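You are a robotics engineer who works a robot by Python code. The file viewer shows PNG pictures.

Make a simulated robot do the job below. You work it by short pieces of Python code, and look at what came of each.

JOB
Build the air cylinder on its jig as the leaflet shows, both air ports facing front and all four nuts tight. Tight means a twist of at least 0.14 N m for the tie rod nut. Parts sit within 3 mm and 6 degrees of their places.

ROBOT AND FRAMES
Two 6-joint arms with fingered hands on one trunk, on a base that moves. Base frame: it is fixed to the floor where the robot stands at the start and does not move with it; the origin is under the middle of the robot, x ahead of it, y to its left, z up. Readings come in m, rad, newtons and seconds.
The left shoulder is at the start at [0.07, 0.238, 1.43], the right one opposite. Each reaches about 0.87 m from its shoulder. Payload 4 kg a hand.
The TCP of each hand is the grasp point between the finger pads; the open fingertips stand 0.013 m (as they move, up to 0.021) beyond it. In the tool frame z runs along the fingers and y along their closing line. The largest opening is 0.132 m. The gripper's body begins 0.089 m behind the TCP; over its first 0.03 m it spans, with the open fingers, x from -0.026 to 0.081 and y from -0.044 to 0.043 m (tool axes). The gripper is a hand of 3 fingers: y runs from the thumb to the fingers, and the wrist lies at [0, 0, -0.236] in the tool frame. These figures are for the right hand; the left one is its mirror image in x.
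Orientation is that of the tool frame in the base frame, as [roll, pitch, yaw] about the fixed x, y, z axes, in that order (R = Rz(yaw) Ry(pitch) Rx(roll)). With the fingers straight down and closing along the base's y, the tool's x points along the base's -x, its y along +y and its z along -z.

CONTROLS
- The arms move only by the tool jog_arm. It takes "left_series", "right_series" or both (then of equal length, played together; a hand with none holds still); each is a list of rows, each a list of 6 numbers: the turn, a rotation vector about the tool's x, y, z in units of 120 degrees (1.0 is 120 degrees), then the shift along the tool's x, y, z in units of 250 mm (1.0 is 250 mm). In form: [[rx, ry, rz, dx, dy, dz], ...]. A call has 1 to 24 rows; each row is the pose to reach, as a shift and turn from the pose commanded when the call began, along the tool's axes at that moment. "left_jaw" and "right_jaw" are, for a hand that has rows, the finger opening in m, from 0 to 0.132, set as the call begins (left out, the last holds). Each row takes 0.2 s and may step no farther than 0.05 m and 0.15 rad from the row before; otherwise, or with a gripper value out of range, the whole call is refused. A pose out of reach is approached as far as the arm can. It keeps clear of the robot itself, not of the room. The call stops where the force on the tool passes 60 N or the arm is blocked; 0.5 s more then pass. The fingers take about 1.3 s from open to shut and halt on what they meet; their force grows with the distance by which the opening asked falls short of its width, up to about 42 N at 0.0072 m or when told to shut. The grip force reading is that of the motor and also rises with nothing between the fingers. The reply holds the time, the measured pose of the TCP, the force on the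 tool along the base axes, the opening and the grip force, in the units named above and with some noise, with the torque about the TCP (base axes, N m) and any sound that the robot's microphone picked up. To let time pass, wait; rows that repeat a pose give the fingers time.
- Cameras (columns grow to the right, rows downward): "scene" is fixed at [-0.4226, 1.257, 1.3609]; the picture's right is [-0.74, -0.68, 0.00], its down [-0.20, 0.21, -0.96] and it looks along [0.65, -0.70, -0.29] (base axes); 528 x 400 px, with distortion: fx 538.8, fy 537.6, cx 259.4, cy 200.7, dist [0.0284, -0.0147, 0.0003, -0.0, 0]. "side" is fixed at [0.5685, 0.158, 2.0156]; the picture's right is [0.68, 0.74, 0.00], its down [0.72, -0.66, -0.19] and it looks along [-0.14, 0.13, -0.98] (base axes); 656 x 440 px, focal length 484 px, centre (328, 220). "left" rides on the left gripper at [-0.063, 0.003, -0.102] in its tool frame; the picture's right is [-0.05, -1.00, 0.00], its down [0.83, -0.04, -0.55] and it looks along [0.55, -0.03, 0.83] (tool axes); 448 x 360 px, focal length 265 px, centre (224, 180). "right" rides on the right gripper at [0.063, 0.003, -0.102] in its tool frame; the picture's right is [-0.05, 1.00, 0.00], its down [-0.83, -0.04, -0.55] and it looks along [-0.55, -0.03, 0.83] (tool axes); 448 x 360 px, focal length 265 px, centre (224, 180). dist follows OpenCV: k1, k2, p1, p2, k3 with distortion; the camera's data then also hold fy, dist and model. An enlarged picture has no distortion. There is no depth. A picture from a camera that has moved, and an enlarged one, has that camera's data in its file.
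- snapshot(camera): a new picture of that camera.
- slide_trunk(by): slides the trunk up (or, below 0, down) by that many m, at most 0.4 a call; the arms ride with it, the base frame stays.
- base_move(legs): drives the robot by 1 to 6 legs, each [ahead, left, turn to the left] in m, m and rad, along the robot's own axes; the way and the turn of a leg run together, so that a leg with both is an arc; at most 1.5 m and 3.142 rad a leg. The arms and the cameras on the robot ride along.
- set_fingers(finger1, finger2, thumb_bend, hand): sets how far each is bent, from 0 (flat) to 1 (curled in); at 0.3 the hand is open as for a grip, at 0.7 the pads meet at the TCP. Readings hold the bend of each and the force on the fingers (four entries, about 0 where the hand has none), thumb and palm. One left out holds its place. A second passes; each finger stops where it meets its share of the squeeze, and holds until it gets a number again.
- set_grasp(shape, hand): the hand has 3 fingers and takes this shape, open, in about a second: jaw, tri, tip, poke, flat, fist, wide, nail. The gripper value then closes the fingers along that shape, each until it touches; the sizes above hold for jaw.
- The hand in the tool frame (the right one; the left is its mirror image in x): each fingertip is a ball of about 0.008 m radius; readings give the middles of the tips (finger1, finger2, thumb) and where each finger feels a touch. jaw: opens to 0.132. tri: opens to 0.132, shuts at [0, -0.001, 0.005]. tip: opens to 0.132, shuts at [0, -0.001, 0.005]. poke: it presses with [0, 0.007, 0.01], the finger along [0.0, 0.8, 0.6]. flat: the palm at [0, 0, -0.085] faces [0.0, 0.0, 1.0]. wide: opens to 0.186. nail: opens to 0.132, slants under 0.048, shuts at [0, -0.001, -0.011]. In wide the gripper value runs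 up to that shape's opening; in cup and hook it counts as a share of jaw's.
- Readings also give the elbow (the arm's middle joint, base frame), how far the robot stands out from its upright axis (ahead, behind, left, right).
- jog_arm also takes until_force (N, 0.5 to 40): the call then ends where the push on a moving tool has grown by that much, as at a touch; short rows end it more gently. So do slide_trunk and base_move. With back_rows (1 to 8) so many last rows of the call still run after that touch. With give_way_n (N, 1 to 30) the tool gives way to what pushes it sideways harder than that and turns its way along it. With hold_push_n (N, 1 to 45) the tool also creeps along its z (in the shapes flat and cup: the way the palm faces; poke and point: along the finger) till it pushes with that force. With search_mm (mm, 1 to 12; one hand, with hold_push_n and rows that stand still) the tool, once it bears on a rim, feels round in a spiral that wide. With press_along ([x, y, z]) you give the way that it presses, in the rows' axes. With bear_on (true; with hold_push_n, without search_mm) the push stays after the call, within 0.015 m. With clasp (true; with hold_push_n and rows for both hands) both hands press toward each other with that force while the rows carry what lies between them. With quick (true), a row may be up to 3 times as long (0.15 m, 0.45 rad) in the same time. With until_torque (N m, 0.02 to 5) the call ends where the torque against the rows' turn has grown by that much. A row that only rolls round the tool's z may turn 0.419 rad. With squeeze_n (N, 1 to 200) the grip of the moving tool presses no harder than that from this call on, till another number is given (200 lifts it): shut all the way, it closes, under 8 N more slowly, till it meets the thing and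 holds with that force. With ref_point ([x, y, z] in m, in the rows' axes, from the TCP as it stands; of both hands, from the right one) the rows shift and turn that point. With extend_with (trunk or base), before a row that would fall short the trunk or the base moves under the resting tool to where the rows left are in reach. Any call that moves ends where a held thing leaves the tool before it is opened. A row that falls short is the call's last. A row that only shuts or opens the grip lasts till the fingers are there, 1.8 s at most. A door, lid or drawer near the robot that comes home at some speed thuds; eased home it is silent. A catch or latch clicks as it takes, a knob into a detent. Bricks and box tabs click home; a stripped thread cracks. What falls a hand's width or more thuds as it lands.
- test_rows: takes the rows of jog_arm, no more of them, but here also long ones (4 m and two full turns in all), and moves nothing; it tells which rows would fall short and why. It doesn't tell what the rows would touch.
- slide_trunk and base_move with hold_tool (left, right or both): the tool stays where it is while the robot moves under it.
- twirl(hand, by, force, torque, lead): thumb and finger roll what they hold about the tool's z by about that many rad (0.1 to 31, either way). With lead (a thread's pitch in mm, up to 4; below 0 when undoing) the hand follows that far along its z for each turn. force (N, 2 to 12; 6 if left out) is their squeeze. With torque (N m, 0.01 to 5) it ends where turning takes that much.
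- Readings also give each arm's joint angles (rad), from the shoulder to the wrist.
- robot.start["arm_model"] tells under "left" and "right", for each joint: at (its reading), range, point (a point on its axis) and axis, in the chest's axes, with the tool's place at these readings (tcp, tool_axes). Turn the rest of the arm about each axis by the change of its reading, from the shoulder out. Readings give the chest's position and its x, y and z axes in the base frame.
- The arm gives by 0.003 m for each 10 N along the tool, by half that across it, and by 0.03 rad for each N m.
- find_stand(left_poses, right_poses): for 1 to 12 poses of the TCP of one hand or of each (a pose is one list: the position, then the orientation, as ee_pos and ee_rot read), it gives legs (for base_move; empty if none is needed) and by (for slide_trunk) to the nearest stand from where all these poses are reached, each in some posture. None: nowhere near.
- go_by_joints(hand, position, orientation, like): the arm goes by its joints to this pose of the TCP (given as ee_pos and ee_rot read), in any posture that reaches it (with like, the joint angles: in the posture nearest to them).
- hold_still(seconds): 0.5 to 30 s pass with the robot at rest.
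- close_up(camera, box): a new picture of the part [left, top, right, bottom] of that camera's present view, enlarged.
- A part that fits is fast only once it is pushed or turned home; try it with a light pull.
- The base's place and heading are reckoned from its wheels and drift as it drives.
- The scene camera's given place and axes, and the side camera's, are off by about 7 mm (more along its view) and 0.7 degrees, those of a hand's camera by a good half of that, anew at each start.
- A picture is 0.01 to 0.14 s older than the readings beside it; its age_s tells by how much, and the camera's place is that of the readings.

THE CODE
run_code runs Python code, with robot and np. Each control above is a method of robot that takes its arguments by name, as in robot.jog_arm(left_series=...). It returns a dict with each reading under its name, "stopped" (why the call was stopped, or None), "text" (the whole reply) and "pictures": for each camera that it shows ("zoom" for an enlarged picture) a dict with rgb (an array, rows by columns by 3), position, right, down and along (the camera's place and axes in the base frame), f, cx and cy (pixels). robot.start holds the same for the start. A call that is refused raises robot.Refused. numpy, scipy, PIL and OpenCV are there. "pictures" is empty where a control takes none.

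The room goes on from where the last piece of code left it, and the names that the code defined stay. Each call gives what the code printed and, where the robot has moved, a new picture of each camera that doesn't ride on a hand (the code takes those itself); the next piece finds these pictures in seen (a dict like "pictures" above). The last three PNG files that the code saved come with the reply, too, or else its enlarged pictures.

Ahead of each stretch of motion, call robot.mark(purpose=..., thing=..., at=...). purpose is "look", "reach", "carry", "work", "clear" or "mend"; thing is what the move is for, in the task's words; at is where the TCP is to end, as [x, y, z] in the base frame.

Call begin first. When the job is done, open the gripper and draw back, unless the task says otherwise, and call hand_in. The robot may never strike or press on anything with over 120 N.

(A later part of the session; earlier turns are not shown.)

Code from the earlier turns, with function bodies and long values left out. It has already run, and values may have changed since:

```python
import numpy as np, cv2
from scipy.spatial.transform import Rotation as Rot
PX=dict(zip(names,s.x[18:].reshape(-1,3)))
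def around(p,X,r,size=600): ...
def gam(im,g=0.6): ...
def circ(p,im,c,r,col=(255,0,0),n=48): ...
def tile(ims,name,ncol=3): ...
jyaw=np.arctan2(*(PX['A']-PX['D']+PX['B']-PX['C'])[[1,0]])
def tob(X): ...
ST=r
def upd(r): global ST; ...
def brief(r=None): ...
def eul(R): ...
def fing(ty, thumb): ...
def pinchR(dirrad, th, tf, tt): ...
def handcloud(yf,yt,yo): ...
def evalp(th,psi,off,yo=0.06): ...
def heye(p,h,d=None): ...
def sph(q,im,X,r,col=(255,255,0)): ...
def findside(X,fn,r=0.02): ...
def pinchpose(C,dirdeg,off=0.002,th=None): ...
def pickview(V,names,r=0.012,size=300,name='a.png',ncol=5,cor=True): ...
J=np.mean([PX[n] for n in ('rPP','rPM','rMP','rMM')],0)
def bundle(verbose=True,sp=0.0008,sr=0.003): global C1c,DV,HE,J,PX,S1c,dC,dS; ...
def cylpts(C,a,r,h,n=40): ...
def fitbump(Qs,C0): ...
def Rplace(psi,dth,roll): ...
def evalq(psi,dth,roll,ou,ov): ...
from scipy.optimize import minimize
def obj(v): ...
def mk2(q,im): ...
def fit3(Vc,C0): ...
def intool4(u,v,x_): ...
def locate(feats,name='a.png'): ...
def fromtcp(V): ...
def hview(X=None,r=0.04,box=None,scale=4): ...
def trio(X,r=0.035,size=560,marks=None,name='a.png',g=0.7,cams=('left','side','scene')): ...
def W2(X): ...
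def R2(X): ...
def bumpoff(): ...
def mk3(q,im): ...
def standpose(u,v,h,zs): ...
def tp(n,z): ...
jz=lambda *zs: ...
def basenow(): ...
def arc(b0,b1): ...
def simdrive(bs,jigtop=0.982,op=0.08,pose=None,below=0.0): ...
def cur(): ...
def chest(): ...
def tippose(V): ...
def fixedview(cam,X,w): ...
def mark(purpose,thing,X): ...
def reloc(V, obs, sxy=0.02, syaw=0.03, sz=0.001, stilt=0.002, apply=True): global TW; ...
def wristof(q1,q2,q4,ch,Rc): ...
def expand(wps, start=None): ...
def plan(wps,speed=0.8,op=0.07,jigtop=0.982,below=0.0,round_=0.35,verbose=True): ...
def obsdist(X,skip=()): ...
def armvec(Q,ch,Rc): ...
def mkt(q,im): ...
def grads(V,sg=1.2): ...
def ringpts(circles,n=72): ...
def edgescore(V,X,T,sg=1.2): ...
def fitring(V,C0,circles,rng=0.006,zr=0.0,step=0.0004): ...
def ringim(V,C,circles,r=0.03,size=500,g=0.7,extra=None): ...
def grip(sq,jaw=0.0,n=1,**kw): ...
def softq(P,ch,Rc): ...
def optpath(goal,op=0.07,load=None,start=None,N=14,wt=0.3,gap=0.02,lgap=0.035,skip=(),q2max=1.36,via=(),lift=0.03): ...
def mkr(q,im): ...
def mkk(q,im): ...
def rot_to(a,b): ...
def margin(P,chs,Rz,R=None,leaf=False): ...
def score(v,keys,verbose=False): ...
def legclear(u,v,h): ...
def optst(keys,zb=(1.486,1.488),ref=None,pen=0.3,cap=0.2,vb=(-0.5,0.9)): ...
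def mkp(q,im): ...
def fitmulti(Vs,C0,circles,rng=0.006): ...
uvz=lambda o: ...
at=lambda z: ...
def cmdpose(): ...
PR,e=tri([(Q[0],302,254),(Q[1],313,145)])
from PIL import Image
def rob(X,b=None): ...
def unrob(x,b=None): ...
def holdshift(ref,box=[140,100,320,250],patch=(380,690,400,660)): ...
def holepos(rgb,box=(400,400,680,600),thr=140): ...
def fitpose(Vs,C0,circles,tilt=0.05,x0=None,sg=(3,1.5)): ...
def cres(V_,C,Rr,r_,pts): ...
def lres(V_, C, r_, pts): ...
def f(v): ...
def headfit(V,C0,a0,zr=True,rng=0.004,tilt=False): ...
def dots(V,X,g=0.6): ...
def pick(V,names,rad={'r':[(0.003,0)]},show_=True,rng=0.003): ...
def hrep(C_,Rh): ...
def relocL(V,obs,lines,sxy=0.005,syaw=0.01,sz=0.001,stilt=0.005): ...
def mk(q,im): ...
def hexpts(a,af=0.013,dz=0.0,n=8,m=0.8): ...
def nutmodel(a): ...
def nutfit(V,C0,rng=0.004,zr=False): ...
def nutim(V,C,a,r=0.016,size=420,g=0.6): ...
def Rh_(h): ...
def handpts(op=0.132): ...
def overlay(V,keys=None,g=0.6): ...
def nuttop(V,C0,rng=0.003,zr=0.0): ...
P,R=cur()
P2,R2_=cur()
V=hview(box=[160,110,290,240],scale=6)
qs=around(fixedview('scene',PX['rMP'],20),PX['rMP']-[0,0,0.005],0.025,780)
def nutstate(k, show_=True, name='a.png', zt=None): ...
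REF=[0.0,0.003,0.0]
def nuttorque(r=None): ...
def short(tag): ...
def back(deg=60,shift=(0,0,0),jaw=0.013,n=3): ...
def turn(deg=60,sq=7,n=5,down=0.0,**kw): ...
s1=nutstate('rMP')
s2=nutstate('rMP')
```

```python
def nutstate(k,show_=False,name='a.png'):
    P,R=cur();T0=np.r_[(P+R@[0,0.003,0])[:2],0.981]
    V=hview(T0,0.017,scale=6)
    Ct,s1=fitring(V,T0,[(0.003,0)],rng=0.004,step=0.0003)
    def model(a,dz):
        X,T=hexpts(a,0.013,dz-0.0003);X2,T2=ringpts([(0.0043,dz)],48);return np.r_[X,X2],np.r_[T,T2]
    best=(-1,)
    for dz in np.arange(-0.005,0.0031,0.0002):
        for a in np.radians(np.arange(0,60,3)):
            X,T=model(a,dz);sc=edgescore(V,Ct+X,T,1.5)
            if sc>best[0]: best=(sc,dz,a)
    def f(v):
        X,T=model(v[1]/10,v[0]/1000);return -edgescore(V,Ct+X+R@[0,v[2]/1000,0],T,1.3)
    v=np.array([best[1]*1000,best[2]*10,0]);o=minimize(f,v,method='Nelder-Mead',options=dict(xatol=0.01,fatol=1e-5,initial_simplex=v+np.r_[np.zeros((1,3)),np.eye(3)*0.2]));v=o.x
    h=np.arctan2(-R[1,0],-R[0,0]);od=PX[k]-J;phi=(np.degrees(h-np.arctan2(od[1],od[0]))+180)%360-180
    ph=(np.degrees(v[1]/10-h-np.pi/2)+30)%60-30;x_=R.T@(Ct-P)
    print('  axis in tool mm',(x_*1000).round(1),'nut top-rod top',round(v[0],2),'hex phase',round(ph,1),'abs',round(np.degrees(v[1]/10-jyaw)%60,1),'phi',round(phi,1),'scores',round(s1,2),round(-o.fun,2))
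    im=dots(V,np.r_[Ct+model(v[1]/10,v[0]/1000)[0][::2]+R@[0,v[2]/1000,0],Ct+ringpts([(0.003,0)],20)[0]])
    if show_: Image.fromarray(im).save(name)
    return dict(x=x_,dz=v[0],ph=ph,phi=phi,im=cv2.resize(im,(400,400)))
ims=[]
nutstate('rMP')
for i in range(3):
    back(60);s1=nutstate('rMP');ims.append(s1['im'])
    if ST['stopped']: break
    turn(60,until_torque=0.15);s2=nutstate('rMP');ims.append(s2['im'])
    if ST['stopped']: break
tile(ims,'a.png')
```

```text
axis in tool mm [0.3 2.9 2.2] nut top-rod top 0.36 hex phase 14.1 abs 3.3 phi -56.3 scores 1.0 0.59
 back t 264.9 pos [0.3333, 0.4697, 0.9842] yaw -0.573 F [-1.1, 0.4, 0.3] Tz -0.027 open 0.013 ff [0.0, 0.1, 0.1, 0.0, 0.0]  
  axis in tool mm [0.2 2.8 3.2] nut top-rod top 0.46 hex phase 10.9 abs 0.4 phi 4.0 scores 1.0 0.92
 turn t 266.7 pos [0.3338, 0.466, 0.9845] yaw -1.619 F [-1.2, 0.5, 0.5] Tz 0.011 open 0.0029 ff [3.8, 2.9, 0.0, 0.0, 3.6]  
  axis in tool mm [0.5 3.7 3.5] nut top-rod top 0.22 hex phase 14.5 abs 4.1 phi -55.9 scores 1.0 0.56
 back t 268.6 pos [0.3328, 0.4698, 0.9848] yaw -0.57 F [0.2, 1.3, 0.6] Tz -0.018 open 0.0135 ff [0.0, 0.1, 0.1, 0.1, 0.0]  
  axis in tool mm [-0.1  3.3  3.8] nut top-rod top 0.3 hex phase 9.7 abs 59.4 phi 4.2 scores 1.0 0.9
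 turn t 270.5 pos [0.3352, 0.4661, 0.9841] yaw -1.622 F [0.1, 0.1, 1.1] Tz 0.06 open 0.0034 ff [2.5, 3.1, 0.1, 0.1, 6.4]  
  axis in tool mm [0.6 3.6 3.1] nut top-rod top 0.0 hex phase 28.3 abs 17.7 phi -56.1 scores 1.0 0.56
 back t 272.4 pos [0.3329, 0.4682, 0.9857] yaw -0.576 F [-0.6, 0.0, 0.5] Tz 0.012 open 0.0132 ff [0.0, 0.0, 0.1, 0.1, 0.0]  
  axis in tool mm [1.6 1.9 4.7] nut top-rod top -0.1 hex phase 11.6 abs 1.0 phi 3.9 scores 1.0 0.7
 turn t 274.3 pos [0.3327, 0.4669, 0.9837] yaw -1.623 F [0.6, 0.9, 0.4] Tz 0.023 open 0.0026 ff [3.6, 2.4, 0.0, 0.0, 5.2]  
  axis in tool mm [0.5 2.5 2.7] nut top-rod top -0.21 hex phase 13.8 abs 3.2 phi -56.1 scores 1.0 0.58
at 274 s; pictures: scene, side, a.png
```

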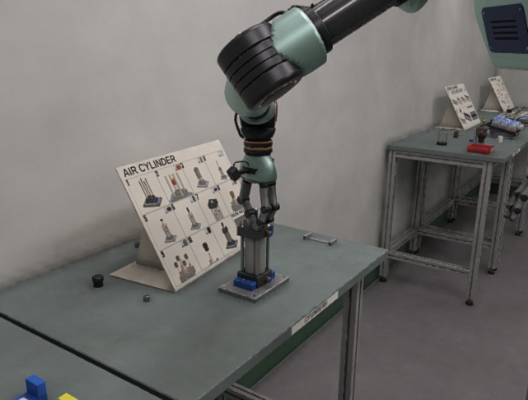

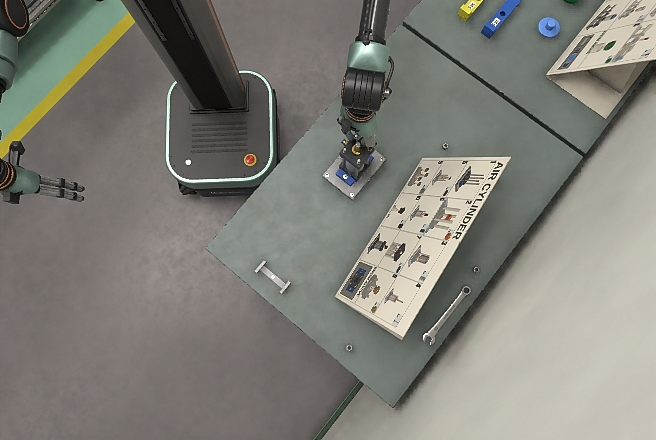

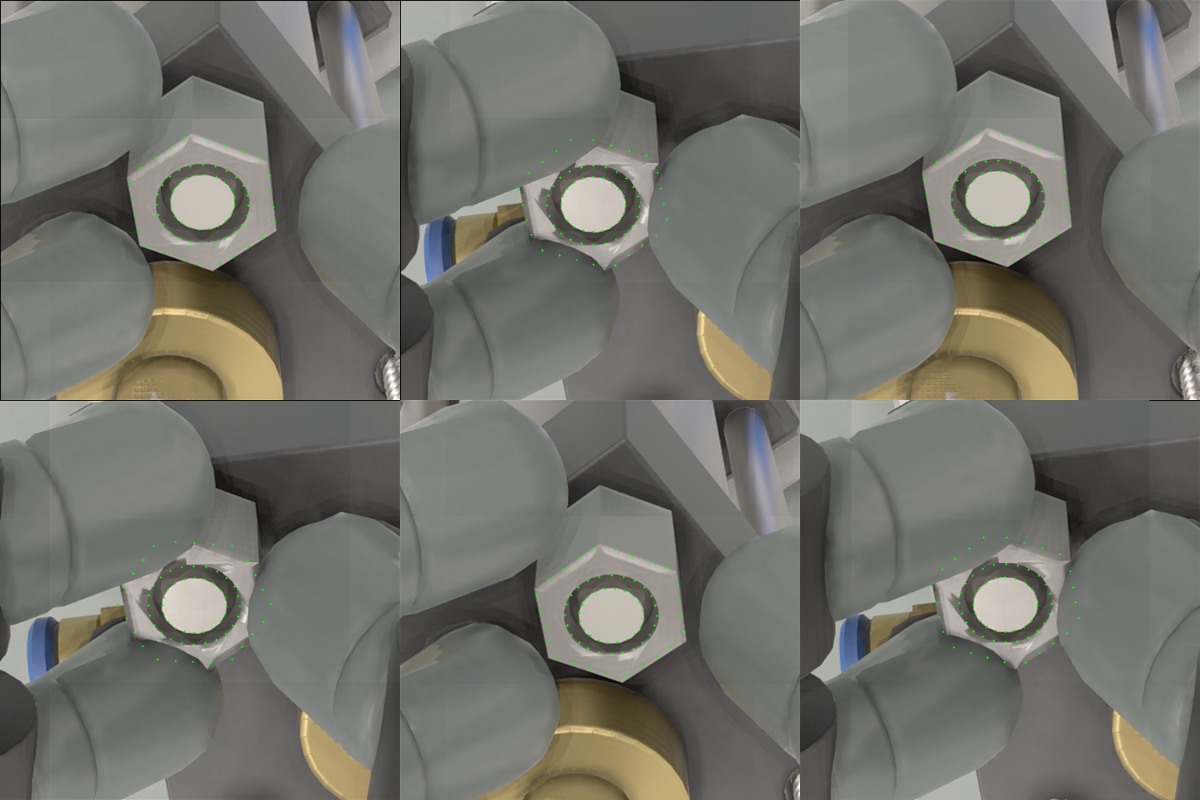

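```python
def strokes(k,n,tq=0.13,sq=7):
    ims=[]
    for i in range(n):
        back(60)
        if ST['stopped']: break
        s1=nutstate(k);ims.append(s1['im'])
        if abs(s1['x'][0])>0.003 or abs(s1['x'][1]-0.003)>0.003 or s1['ph']>22 or s1['ph']<-15: print('  check');break
        turn(60,sq=sq,until_torque=tq)
        if ST['stopped'] or np.abs(ST['left_force']).max()>7 or abs(nuttorque())>0.1: break
    s2=nutstate(k);ims.append(s2['im']);tile(ims[-6:],'a.png')
strokes('rMP',15)
```

```text
back t 276.4 pos [0.3317, 0.4696, 0.9831] yaw -0.574 F [0.0, 0.0, 0.1] Tz -0.01 open 0.0141 ff [0.0, 0.0, 0.1, 0.0, 0.0]  
  axis in tool mm [0.2 3.2 2.1] nut top-rod top -0.22 hex phase 10.8 abs 0.3 phi 4.0 scores 1.0 0.93
 turn t 278.4 pos [0.3347, 0.4665, 0.9844] yaw -1.628 F [1.0, 2.4, -0.7] Tz 0.017 open 0.0039 ff [4.4, 2.4, 0.0, 0.1, 5.8]  
 back t 280.4 pos [0.3326, 0.4691, 0.9846] yaw -0.574 F [-0.4, -0.3, -0.5] Tz 0.001 open 0.0134 ff [0.0, 0.1, 0.0, 0.0, 0.0]  
  axis in tool mm [0.2 2.8 3.6] nut top-rod top -0.34 hex phase 7.1 abs 56.6 phi 4.0 scores 1.0 0.94
 turn t 282.5 pos [0.334, 0.4664, 0.9845] yaw -1.63 F [0.1, -1.1, -0.1] Tz 0.037 open 0.0033 ff [3.7, 3.2, 0.1, 0.0, 5.0]  
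 back t 284.4 pos [0.3328, 0.4707, 0.9835] yaw -0.571 F [-0.6, -0.1, -0.6] Tz -0.009 open 0.0133 ff [0.0, 0.1, 0.0, 0.1, 0.0]  
  axis in tool mm [0.1 3.6 2.5] nut top-rod top -0.59 hex phase 7.1 abs 56.8 phi 4.2 scores 1.0 0.94
 turn t 286.7 pos [0.3342, 0.4667, 0.9838] yaw -1.621 F [0.6, -0.8, 1.9] Tz 0.028 open 0.0029 ff [3.2, 2.9, 0.0, 0.0, 5.6]  
 back t 288.6 pos [0.3339, 0.4701, 0.9843] yaw -0.575 F [0.5, -0.2, 0.9] Tz 0.008 open 0.0125 ff [0.1, 0.0, 0.1, 0.1, 0.1]  
  axis in tool mm [0.5 3.8 3.3] nut top-rod top -0.77 hex phase 7.5 abs 56.9 phi 3.9 scores 1.0 0.91
 turn t 290.9 pos [0.3345, 0.4675, 0.985] yaw -1.625 F [2.4, 0.9, 0.0] Tz 0.033 open 0.0015 ff [4.0, 3.5, 0.0, 0.0, 7.8]  
 back t 293.0 pos [0.3317, 0.4689, 0.9846] yaw -0.575 F [0.4, -0.4, 0.1] Tz 0.018 open 0.0121 ff [0.0, 0.0, 0.0, 0.1, 0.1]  
  axis in tool mm [0.8 2.6 3.6] nut top-rod top -1.01 hex phase 6.5 abs 55.9 phi 3.9 scores 1.0 0.92
 turn t 294.9 pos [0.3344, 0.4674, 0.9846] yaw -1.625 F [0.7, 1.0, 1.7] Tz 0.023 open 0.0008 ff [4.5, 2.9, 0.1, 0.0, 6.1]  
 back t 297.0 pos [0.3327, 0.4697, 0.9849] yaw -0.58 F [0.9, -0.3, -0.3] Tz -0.023 open 0.0144 ff [0.1, 0.0, 0.0, 0.0, 0.1]  
  axis in tool mm [1.7 3.3 3.9] nut top-rod top -1.14 hex phase 7.1 abs 56.2 phi 3.6 scores 1.0 0.87
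 turn t 299.0 pos [0.3354, 0.466, 0.9832] yaw -1.624 F [3.4, 3.1, 2.4] Tz 0.02 open 0.0027 ff [4.9, 2.4, 0.0, 0.0, 7.9]  
 back t 301.7 pos [0.3332, 0.4694, 0.9833] yaw -0.572 F [0.3, 0.4, 0.2] Tz -0.05 open 0.0144 ff [0.0, 0.1, 0.1, 0.0, 0.1]  
  axis in tool mm [0.3 2.1 2.3] nut top-rod top -1.45 hex phase 5.1 abs 54.6 phi 4.1 scores 1.0 0.92
 turn t 304.0 pos [0.3337, 0.4674, 0.9846] yaw -1.619 F [0.4, 1.2, 0.3] Tz 0.014 open 0.0022 ff [4.1, 3.0, 0.0, 0.1, 5.2]  
 back t 306.0 pos [0.3341, 0.4713, 0.9849] yaw -0.573 F [0.1, -0.5, -0.4] Tz 0.009 open 0.0132 ff [0.0, 0.0, 0.1, 0.0, 0.0]  
  axis in tool mm [0.6 3.7 3.9] nut top-rod top -1.55 hex phase 5.5 abs 55.0 phi 4.0 scores 1.0 0.91
 turn t 308.1 pos [0.3348, 0.4682, 0.9834] yaw -1.629 F [1.7, -0.1, 1.3] Tz -0.02 open 0.0037 ff [3.5, 2.7, 0.0, 0.0, 5.9]  
 back t 310.0 pos [0.3315, 0.4688, 0.9841] yaw -0.574 F [0.6, -0.7, 1.2] Tz -0.003 open 0.0128 ff [0.0, 0.1, 0.0, 0.1, 0.0]  
  axis in tool mm [1.  2.7 3.1] nut top-rod top -1.69 hex phase 15.7 abs 5.1 phi 4.0 scores 1.0 0.91
 turn t 311.9 pos [0.3342, 0.4677, 0.9853] yaw -1.623 F [0.9, 0.6, 0.9] Tz 0.032 open 0.0019 ff [3.4, 3.0, 0.0, 0.0, 4.6]  
 back t 313.8 pos [0.3332, 0.4694, 0.983] yaw -0.575 F [0.5, -0.1, 0.3] Tz -0.011 open 0.0129 ff [0.0, 0.0, 0.0, 0.1, 0.0]  
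  axis in tool mm [-1.   3.7  2. ] nut top-rod top -2.03 hex phase 10.5 abs 59.9 phi 3.9 scores 0.99 0.87
 turn t 316.1 pos [0.3345, 0.466, 0.9856] yaw -1.62 F [0.1, 0.5, 2.7] Tz 0.022 open 0.0034 ff [3.2, 2.0, 0.0, 0.0, 4.9]  
 back t 318.0 pos [0.3329, 0.4685, 0.9853] yaw -0.578 F [-0.2, 0.7, -0.7] Tz -0.008 open 0.0125 ff [0.0, 0.0, 0.0, 0.0, 0.0]  
  axis in tool mm [0.5 3.2 4.3] nut top-rod top -2.2 hex phase 8.5 abs 57.7 phi 3.8 scores 0.99 0.88
 turn t 320.2 pos [0.3326, 0.4674, 0.9873] yaw -1.622 F [-0.4, 2.1, 7.3] Tz -0.034 open 0.0003 ff [4.2, 0.0, 0.0, 0.1, 6.3]  
  axis in tool mm [3.3 2.1 6.3] nut top-rod top 2.1 hex phase -0.2 abs 49.3 phi -56.1 scores 0.33 0.18
at 320 s; pictures: scene, side, a.png
```

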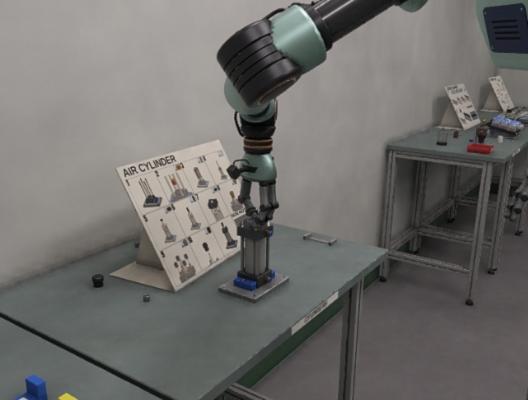

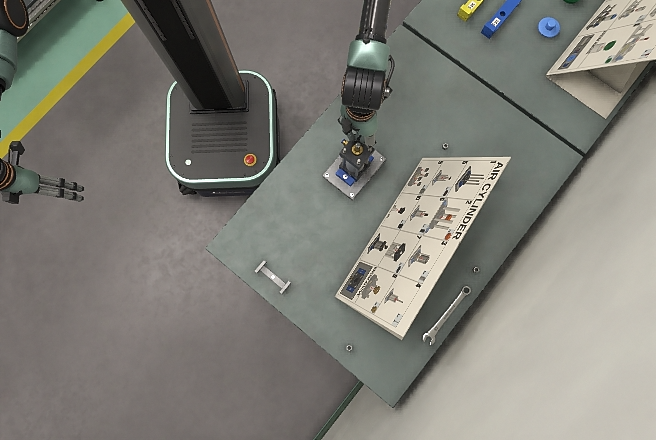

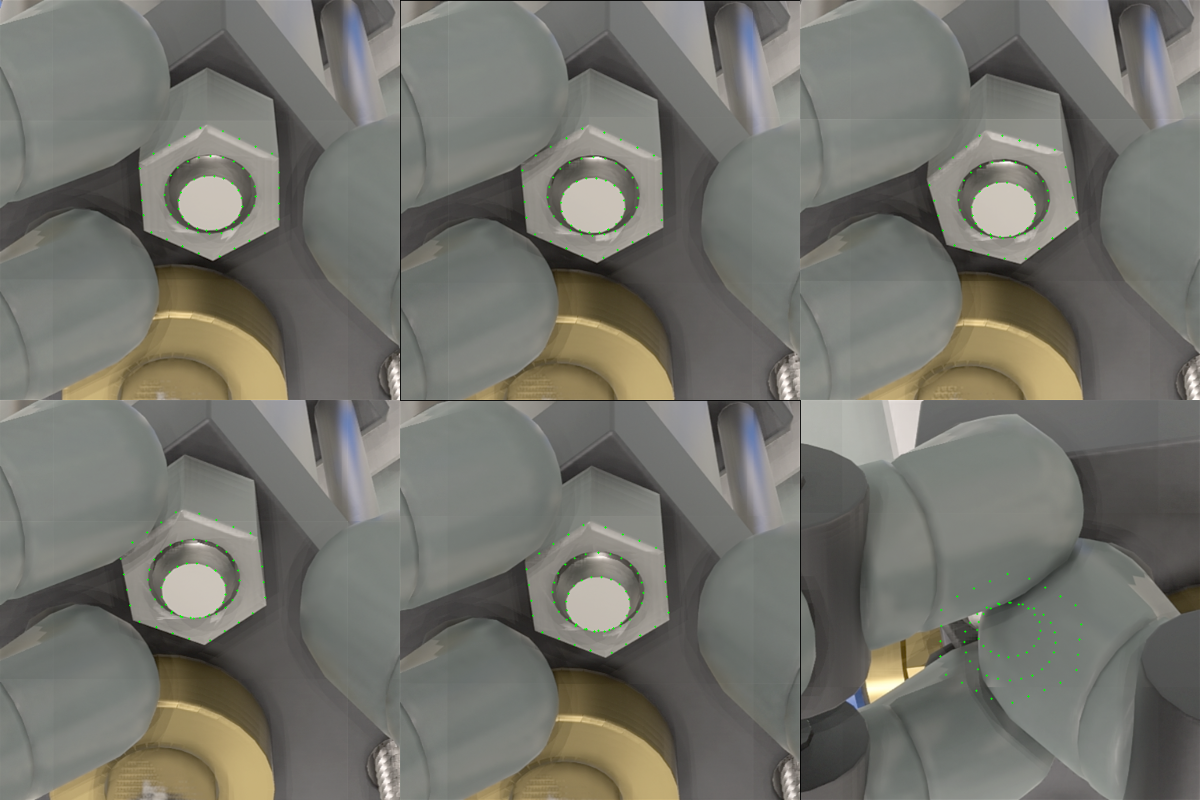

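```python
def back(deg=60,shift=(0,0,0),jaw=0.013,n=3,wait=1):
    if np.any(shift): n=int(np.ceil(np.radians(deg)/0.145))
    sh=np.array(shift,float)
    rows=[[0,0,0,0,0,0]]*wait+[[0,0,-deg/120*k/n,*map(float,sh*k/n/0.25)] for k in range(1,n+1)]
    upd(robot.jog_arm(left_series=rows,left_jaw=jaw,ref_point=REF));short(' back')
back(51,shift=(0.0003,0,0.0028),wait=2)
s1=nutstate('rMP')
qs=around(fixedview('scene',PX['rMP'],20),PX['rMP']-[0,0,0.005],0.025,700);tile([cv2.resize(s1['im'],(700,700)),gam(qs['rgb'],0.6)],'a.png')
print(ST['left_fingertips'])
```

```text
back t 324.0 pos [0.3341, 0.4691, 0.9812] yaw -0.73 F [0.1, -0.4, -0.3] Tz 0.009 open 0.0117 ff [0.0, 0.0, 0.1, 0.0, 0.0]  
  axis in tool mm [-0.4  3.   0.2] nut top-rod top -2.31 hex phase -20.3 abs 20.3 phi -4.9 scores 0.98 0.9
[[-0.0118, 0.0145, 0.0055], [0.0116, 0.0134, 0.0052], [-0.0001, -0.0152, 0.0044]]
at 324 s; pictures: scene, side, a.png
```

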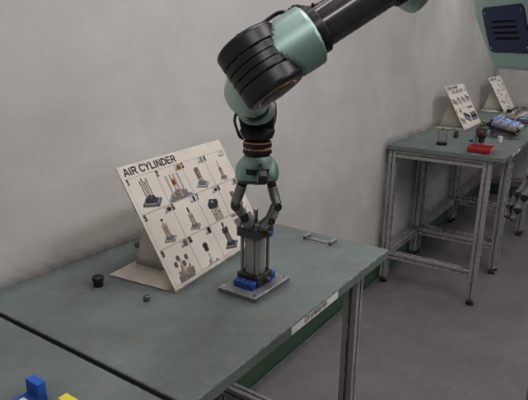

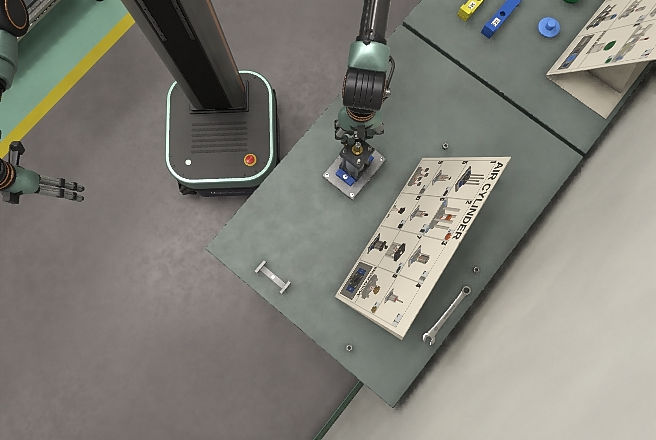

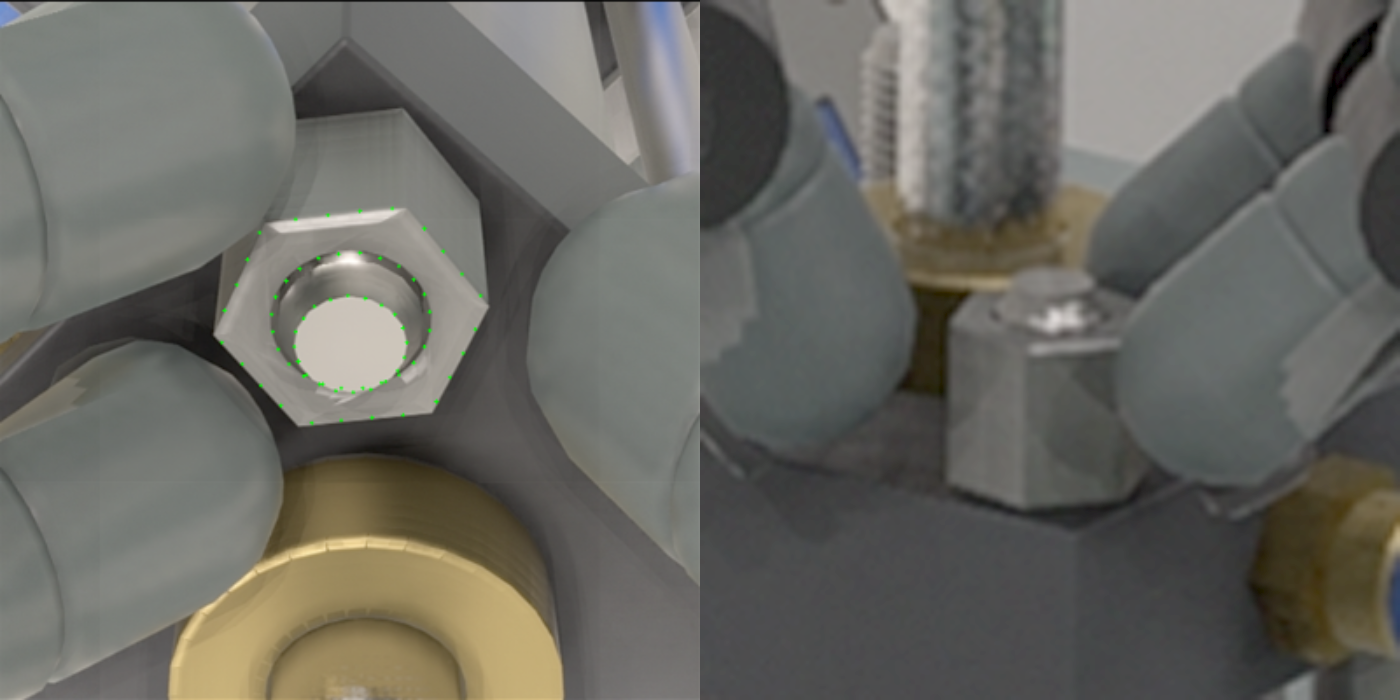

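```python
def strokes(k,n,deg=45,tq=0.13,sq=8,first_back=False):
    ims=[]
    for i in range(n):
        if i or first_back:
            back(deg)
            if ST['stopped']: break
            s1=nutstate(k);ims.append(s1['im'])
            if abs(s1['x'][0])>0.003 or abs(s1['x'][1]-0.003)>0.003: print('  check');break
        turn(deg,sq=sq,until_torque=tq,n=4 if deg<50 else 5)
        if ST['stopped'] or np.abs(ST['left_force']).max()>7 or abs(nuttorque())>0.1: break
    s2=nutstate(k);ims.append(s2['im']);tile(ims[-6:],'a.png')
strokes('rMP',6)
```

```text
turn t 325.6 pos [0.3364, 0.4668, 0.9818] yaw -1.515 F [1.1, -0.1, -0.2] Tz 0.01 open 0.0028 ff [2.7, 4.0, 0.0, 0.1, 5.5]  
 back t 327.4 pos [0.3328, 0.4695, 0.9805] yaw -0.729 F [-0.2, 0.2, -0.1] Tz 0.011 open 0.0131 ff [0.0, 0.0, 0.0, 0.1, 0.0]  
  axis in tool mm [ 0.3  3.3 -0.5] nut top-rod top -2.28 hex phase 14.2 abs 54.8 phi -4.9 scores 0.97 0.83
 turn t 329.3 pos [0.3341, 0.4655, 0.9821] yaw -1.524 F [0.5, 2.0, 0.1] Tz -0.004 open 0.0017 ff [4.1, 2.5, 0.1, 0.0, 5.9]  
 back t 331.6 pos [0.3342, 0.4677, 0.9814] yaw -0.73 F [-0.9, -0.4, -1.0] Tz 0.021 open 0.0137 ff [0.0, 0.0, 0.1, 0.0, 0.0]  
  axis in tool mm [-0.5  2.7  0.4] nut top-rod top -2.46 hex phase 25.0 abs 5.6 phi -4.9 scores 0.98 0.84
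 turn t 333.3 pos [0.3343, 0.4656, 0.9802] yaw -1.518 F [1.8, -0.5, -0.7] Tz -0.012 open 0.0033 ff [2.8, 5.1, 0.0, 0.1, 4.9]  
 back t 335.1 pos [0.3324, 0.4698, 0.9808] yaw -0.728 F [0.7, 1.1, 0.5] Tz -0.019 open 0.0134 ff [0.1, 0.0, 0.0, 0.0, 0.1]  
  axis in tool mm [ 0.4  3.3 -0.2] nut top-rod top -2.44 hex phase 14.7 abs 55.3 phi -4.8 scores 0.96 0.83
 turn t 336.8 pos [0.3351, 0.467, 0.9812] yaw -1.52 F [0.1, -0.9, -0.4] Tz 0.007 open 0.0059 ff [2.9, 2.7, 0.0, 0.0, 3.3]  
 back t 338.7 pos [0.3322, 0.4701, 0.9819] yaw -0.736 F [0.0, 0.4, 0.2] Tz 0.011 open 0.0132 ff [0.1, 0.0, 0.0, 0.0, 0.1]  
  axis in tool mm [1.2 3.2 0.9] nut top-rod top -2.62 hex phase 26.8 abs 7.0 phi -5.3 scores 0.97 0.84
 turn t 341.0 pos [0.3341, 0.4674, 0.9819] yaw -1.518 F [0.6, 0.9, 0.0] Tz 0.023 open 0.0071 ff [3.0, 2.8, 0.0, 0.1, 4.3]  
 back t 342.7 pos [0.332, 0.469, 0.9811] yaw -0.726 F [-0.4, -0.5, 0.3] Tz 0.01 open 0.0119 ff [0.0, 0.0, 0.0, 0.0, 0.7]  
  axis in tool mm [-0.3  2.2  0.1] nut top-rod top -2.58 hex phase 12.1 abs 52.9 phi -4.7 scores 0.94 0.7
 turn t 344.4 pos [0.3334, 0.4676, 0.981] yaw -1.518 F [-3.6, -0.9, 1.1] Tz -0.012 open 0.0044 ff [5.3, 3.8, 0.0, 0.0, 3.5]  
  axis in tool mm [0.  2.5 0. ] nut top-rod top -2.88 hex phase 12.4 abs 7.8 phi -50.1 scores 0.88 0.49
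at 344 s; pictures: scene, side, a.png
```

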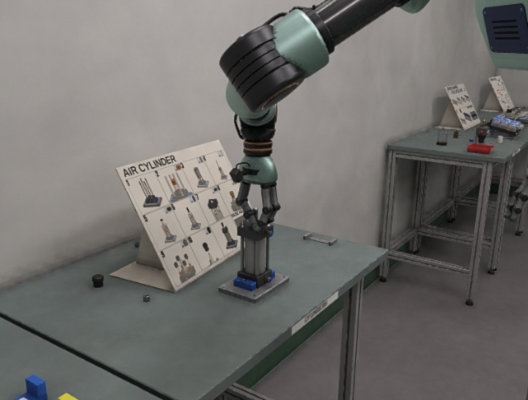

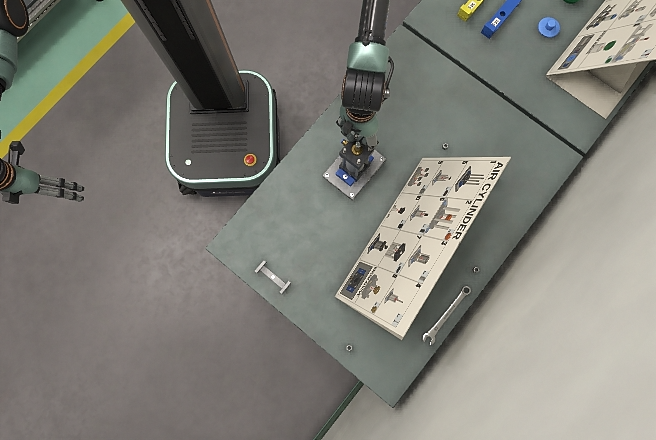

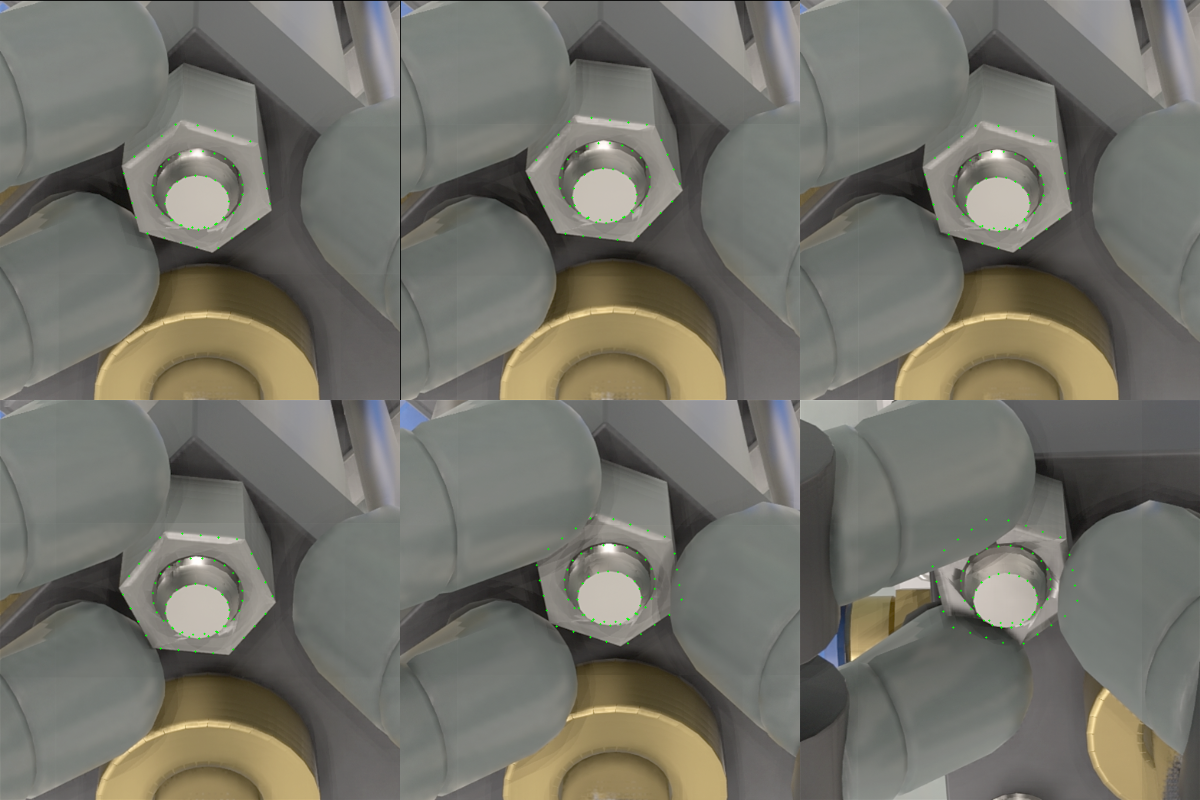

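```python
def strokes(k,n,deg=45,tq=0.13,sq=8,first_back=True,jaw=0.018):
    ims=[]
    for i in range(n):
        if i or first_back:
            back(deg,jaw=jaw)
            if ST['stopped']: break
            s1=nutstate(k);ims.append(s1['im'])
            if abs(s1['x'][0])>0.003 or abs(s1['x'][1]-0.003)>0.003: print('  check');break
        turn(deg,sq=sq,until_torque=tq,n=4 if deg<50 else 5)
        s2=nutstate(k);ims.append(s2['im'])
        if ST['stopped'] or np.abs(ST['left_force']).max()>7 or abs(nuttorque())>0.1: break
    tile(ims[-6:],'a.png')
strokes('rMP',3)
qs=around(fixedview('scene',PX['rMP'],20),PX['rMP']-[0,0,0.005],0.025,700);Image.fromarray(gam(qs['rgb'],0.6)).save('b.png')
```

```text
back t 346.7 pos [0.3319, 0.469, 0.9803] yaw -0.728 F [-0.6, 0.7, -0.7] Tz -0.027 open 0.0182 ff [0.1, 0.1, 0.0, 0.1, 0.0]  
  axis in tool mm [ 0.5  2.  -0.7] nut top-rod top -2.81 hex phase 28.2 abs 8.8 phi -4.8 scores 0.96 0.81
 turn t 348.6 pos [0.3346, 0.4667, 0.9811] yaw -1.519 F [2.9, 1.1, -0.3] Tz 0.043 open 0.0032 ff [3.3, 4.4, 0.0, 0.0, 6.6]  
  axis in tool mm [0.9 3.8 0.1] nut top-rod top -2.89 hex phase -1.4 abs 53.9 phi -50.2 scores 0.86 0.48
 back t 350.6 pos [0.3325, 0.4688, 0.9814] yaw -0.728 F [0.3, 1.3, 0.3] Tz -0.028 open 0.0186 ff [0.1, 0.0, 0.1, 0.1, 0.0]  
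  axis in tool mm [-0.1  2.3  0.4] nut top-rod top -2.79 hex phase 17.0 abs 57.6 phi -4.8 scores 0.96 0.79
 turn t 352.9 pos [0.3345, 0.4673, 0.9826] yaw -1.519 F [1.0, 1.2, 2.4] Tz 0.083 open 0.0019 ff [5.7, 7.5, 0.0, 0.0, 8.1]  
  axis in tool mm [-0.1  3.8  1.6] nut top-rod top -2.63 hex phase -20.9 abs 34.5 phi -50.2 scores 0.95 0.58
 back t 355.0 pos [0.3323, 0.4684, 0.9817] yaw -0.728 F [0.1, -0.3, 0.8] Tz 0.029 open 0.0187 ff [0.0, 0.0, 0.0, 0.0, 0.0]  
  axis in tool mm [0.3 1.6 0.7] nut top-rod top -2.95 hex phase -2.3 abs 38.4 phi -4.8 scores 0.98 0.76
 turn t 357.3 pos [0.3334, 0.4665, 0.9812] yaw -1.518 F [1.8, 2.2, 2.0] Tz 0.086 open 0.0028 ff [6.3, 5.6, 0.0, 0.1, 8.0]  
  axis in tool mm [-0.9  2.9  0.2] nut top-rod top -2.59 hex phase -21.0 abs 34.4 phi -50.1 scores 0.93 0.56
at 357 s; pictures: scene, side, a.png, b.png
```

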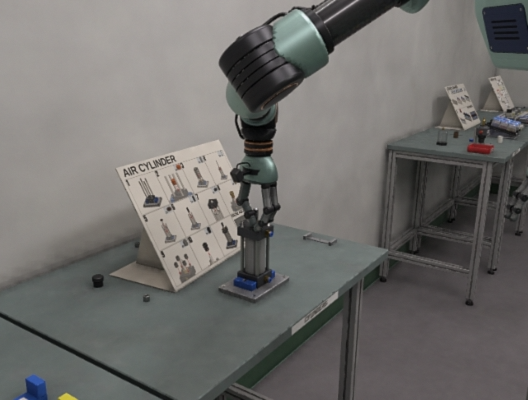

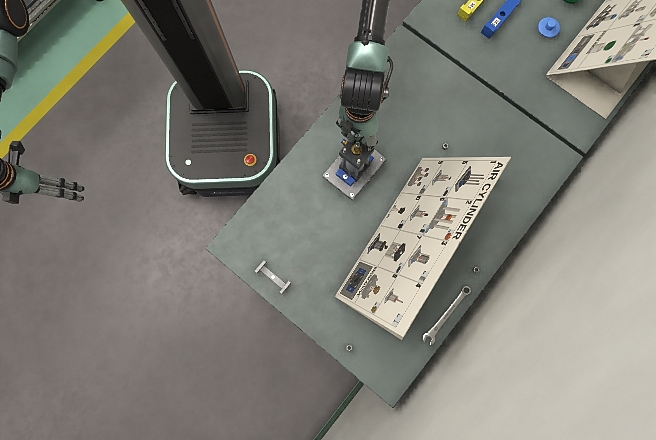

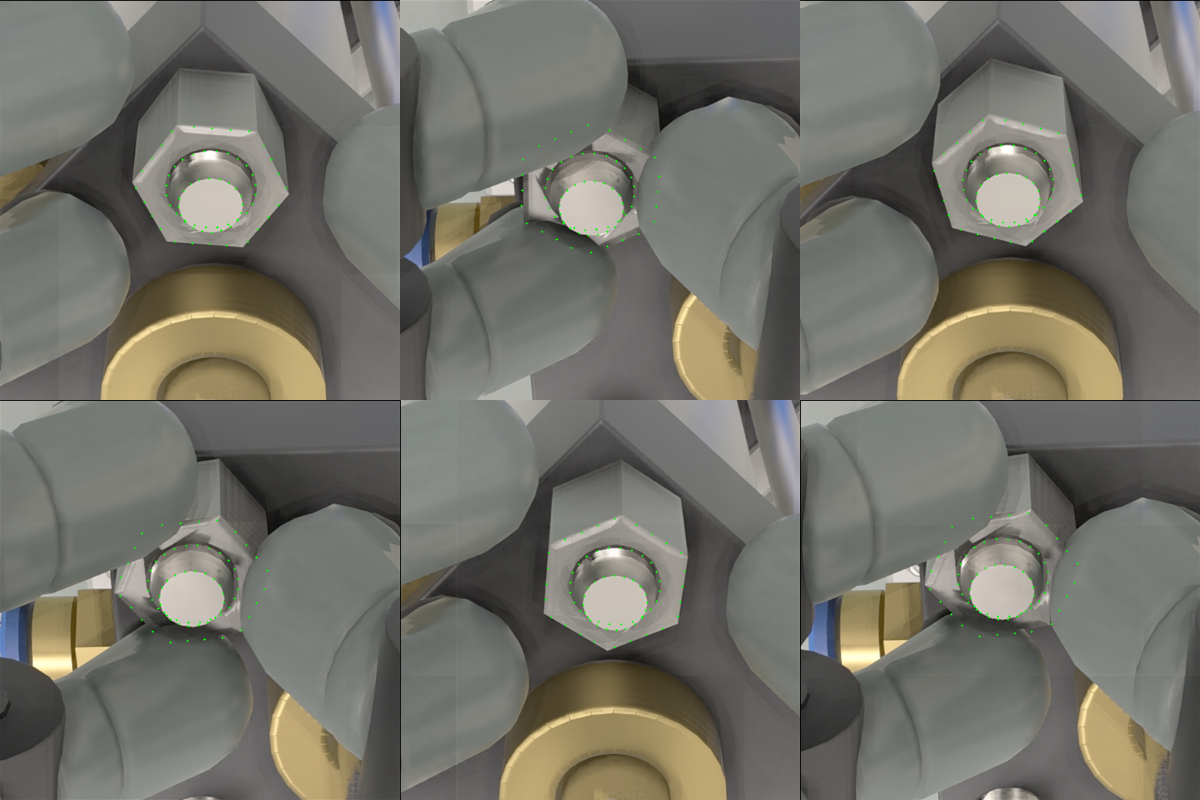

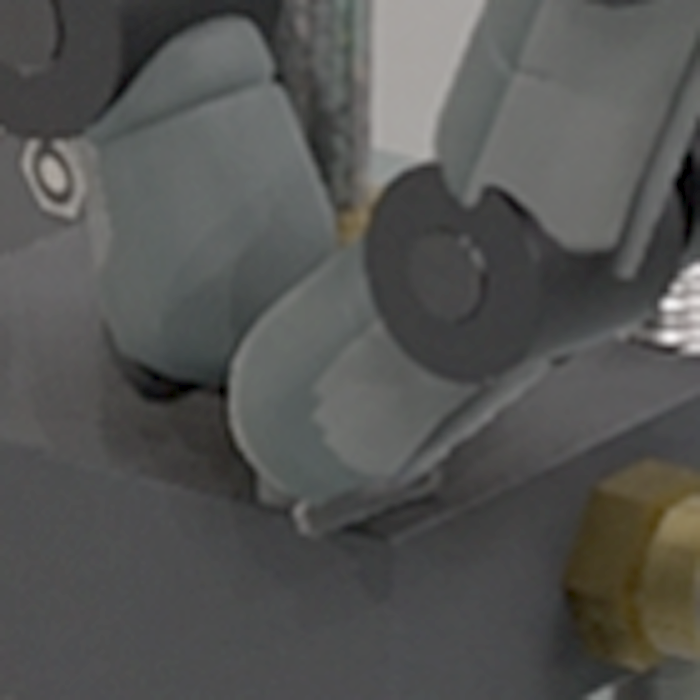

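```python
back(45,jaw=0.018);s1=nutstate('rMP')
mark('work','first nut (tighten)',cur()[0])
r=grip(24,n=2);short('grip');print(ST.get('left_touch'))
s2=nutstate('rMP')
rows=[[0,0,2.5/120*k,0,0,0] for k in range(1,17)]
upd(robot.jog_arm(left_series=rows,ref_point=REF,until_torque=0.22));short('tighten');print(ST['left_ft_torque'],ST.get('left_touch'))
s3=nutstate('rMP');tile([s1['im'],s2['im'],s3['im']],'a.png')
```

```text
back t 359.5 pos [0.3328, 0.4674, 0.9814] yaw -0.734 F [-0.7, -0.2, -0.4] Tz 0.001 open 0.016 ff [0.0, 0.0, 0.0, 0.1, 0.0]  
  axis in tool mm [-0.2  1.3  0.4] nut top-rod top -2.99 hex phase -2.7 abs 37.6 phi -5.2 scores 0.98 0.75
t 360.8 stop None pos [0.3333, 0.4687, 0.9804] rot [-3.138, 0.002, -0.738] F [0.4, 3.7, 0.0] T [0.03, 0.02, -0.04] open 0.0011 grip 23.8
   ff [12.2, 12.0, 0.0, 0.1, 22.0, 0.0] tips [[-0.0122, 0.0066, 0.0047], [0.0113, 0.0064, 0.0032], [-0.0005, -0.0088, 0.0041]] q [-0.384, 1.016, 0.0, 1.784, 0.953, -1.306, -1.412] chest [-0.2294, 0.3213, 1.4858]
   >> left joints allow a turn about the tool's z of: [1.571, -4.363]
grip t 360.8 pos [0.3333, 0.4687, 0.9804] yaw -0.738 F [0.4, 3.7, 0.0] Tz -0.033 open 0.0011 ff [12.2, 12.0, 0.0, 0.1, 22.0]  
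[[-0.0077, 0.0038, 0.006], [0.0097, 0.0042, 0.0048], [-0.0003, -0.0031, 0.004]]
  axis in tool mm [ 0.8  3.3 -0.6] nut top-rod top -2.74 hex phase 1.3 abs 41.4 phi -5.4 scores 0.89 0.39
tighten t 364.6 pos [0.3356, 0.4692, 0.9805] yaw -1.423 F [2.5, 2.6, 0.2] Tz 0.147 open 0.0008 ff [17.0, 21.8, 0.1, 0.0, 24.8]  
[-0.05, 0.04, 0.14] [[-0.0064, 0.0052, 0.0048], [0.007, 0.004, 0.0068], [0.001, -0.0034, 0.004]]
  axis in tool mm [ 0.9  3.6 -0.5] nut top-rod top -2.78 hex phase 9.4 abs 10.2 phi -44.7 scores 0.87 0.41
at 365 s; pictures: scene, side, a.png
```

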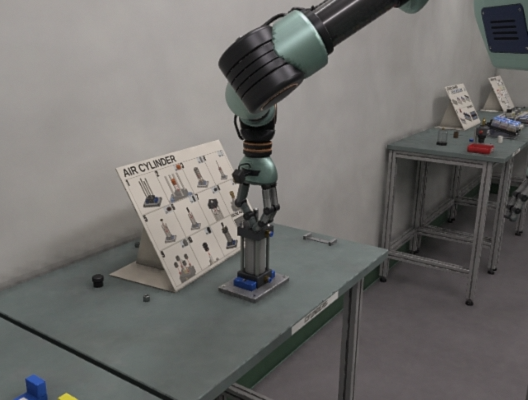

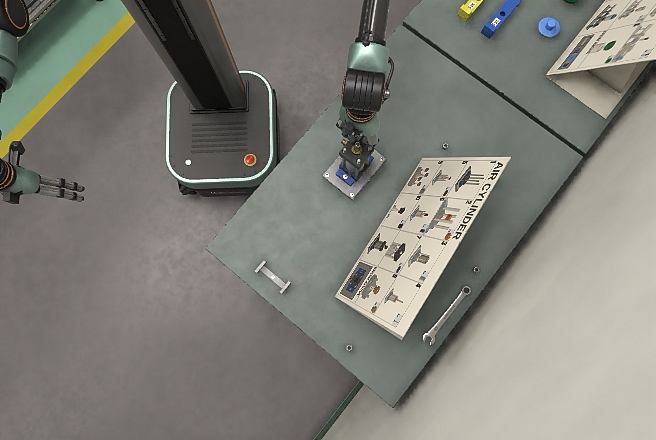

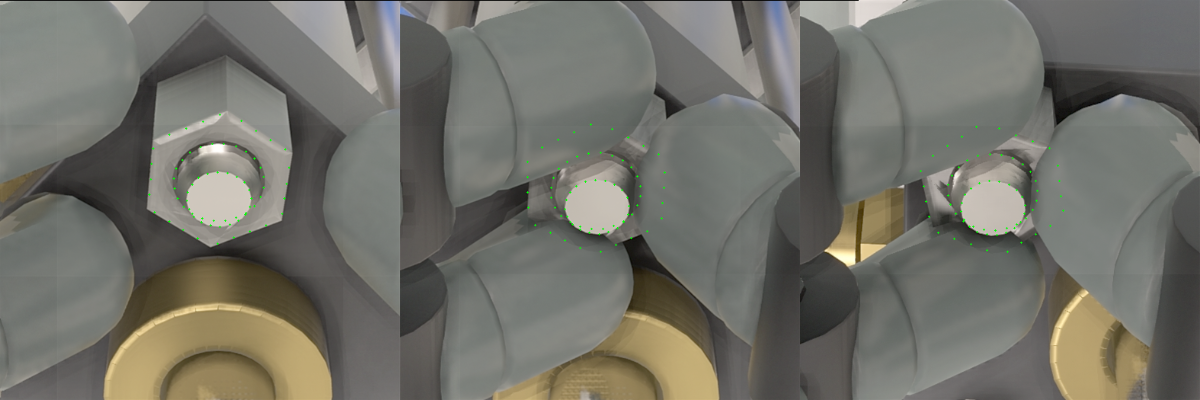

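```python
def meantq(n=1,sec=0.5):
    out=[]
    for i in range(n):
        upd(robot.hold_still(seconds=sec));out.append(nuttorque())
    print('  torque',np.round(out,3),ST['left_ft_torque'],ST['left_force']);return np.mean(out)
meantq(2);print([l for l in ST['text'].split('\n') if 'left_f' in l or 'mean' in l])
```

```text
torque [0.126 0.1  ] [-0.03, 0.0, 0.09] [2.4, 3.6, -0.2]
['left_force: [2.4, 3.6, -0.2]', 'left_mean force: [2.42, 3.07, -0.23]', 'left_ft_torque: [-0.03, 0.0, 0.09]', 'left_finger forces: [16.3, 19.9, 0.0, 0.0, 24.4, 0.1]', 'left_fingertips: [[-0.0125, 0.0078, 0.0047], [0.0125, 0.0059, 0.0044], [-0.0005, -0.0088, 0.0041]]', 'right_mean force: [0.27, -0.06, 0.16]']
at 366 s; pictures: scene, side
```

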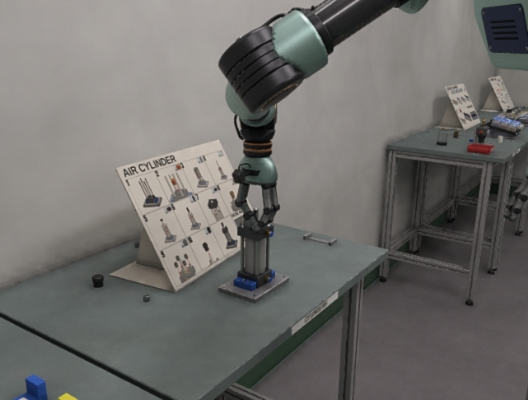

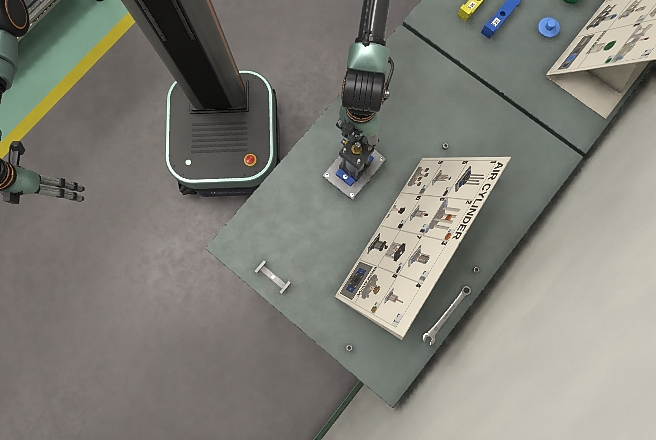

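```python
def tighten(deg,tq=0.25,step=4.0,**kw):
    n=int(np.ceil(deg/step));rows=[[0,0,deg/120*k/n,0,0,0] for k in range(1,n+1)]
    upd(robot.jog_arm(left_series=rows,ref_point=REF,until_torque=tq,**kw));short(' tighten')
tighten(10,tq=0.15)
s1=nutstate('rMP')
back(49,jaw=0.018);s2=nutstate('rMP')
tile([s1['im'],s2['im']],'a.png')
```

```text
tighten t 366.4 pos [0.3359, 0.4687, 0.9804] yaw -1.597 F [1.8, 1.0, -0.1] Tz 0.143 open 0.0008 ff [17.5, 25.0, 0.1, 0.0, 25.3] pop 
  axis in tool mm [ 0.9  3.9 -0.6] nut top-rod top -2.88 hex phase 13.7 abs 4.5 phi -54.6 scores 0.95 0.45
 back t 368.7 pos [0.3314, 0.4679, 0.9814] yaw -0.748 F [-0.4, 0.3, 0.4] Tz -0.009 open 0.0176 ff [0.0, 0.1, 0.1, 0.0, 0.0]  
  axis in tool mm [0.3 1.6 0.4] nut top-rod top -3.0 hex phase 25.7 abs 5.2 phi -6.0 scores 0.97 0.76
at 369 s; pictures: scene, side, a.png
```

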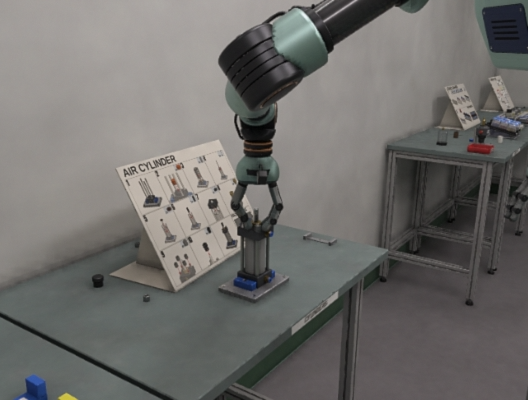

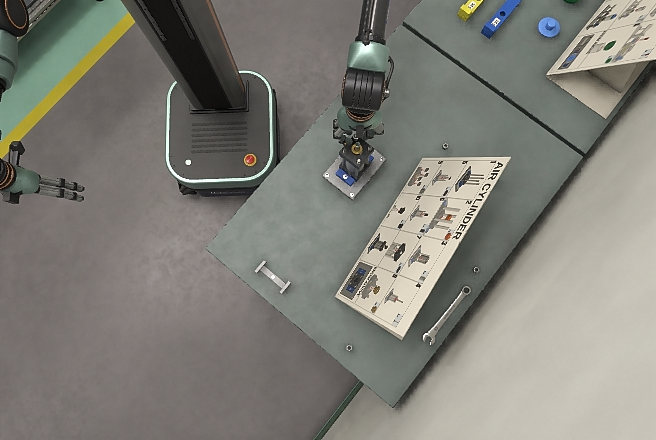

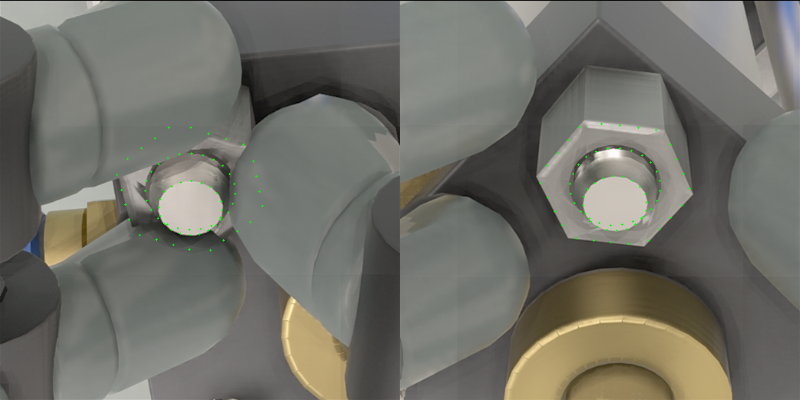

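```python
qs=around(fixedview('scene',PR-[0,0,0.025],30),PR-[0,0,0.025],0.042,840)
V=hview(box=[150,130,310,300],scale=5)
def mkb(q,im,z):
    circ(q,im,np.r_[J[:2],z-0.0006],0.0124,n=36,col=(0,255,0))
im=gam(qs['rgb'],0.6).copy()
tile([gam(V['rgb'],0.6),im],'a.png')
q2=around(fixedview('scene',np.r_[J[:2],0.9],60),np.r_[J[:2],0.915],0.11,900);Image.fromarray(gam(q2['rgb'],0.7)).save('b.png')
```

```text
at 369 s; pictures: a.png, b.png
```

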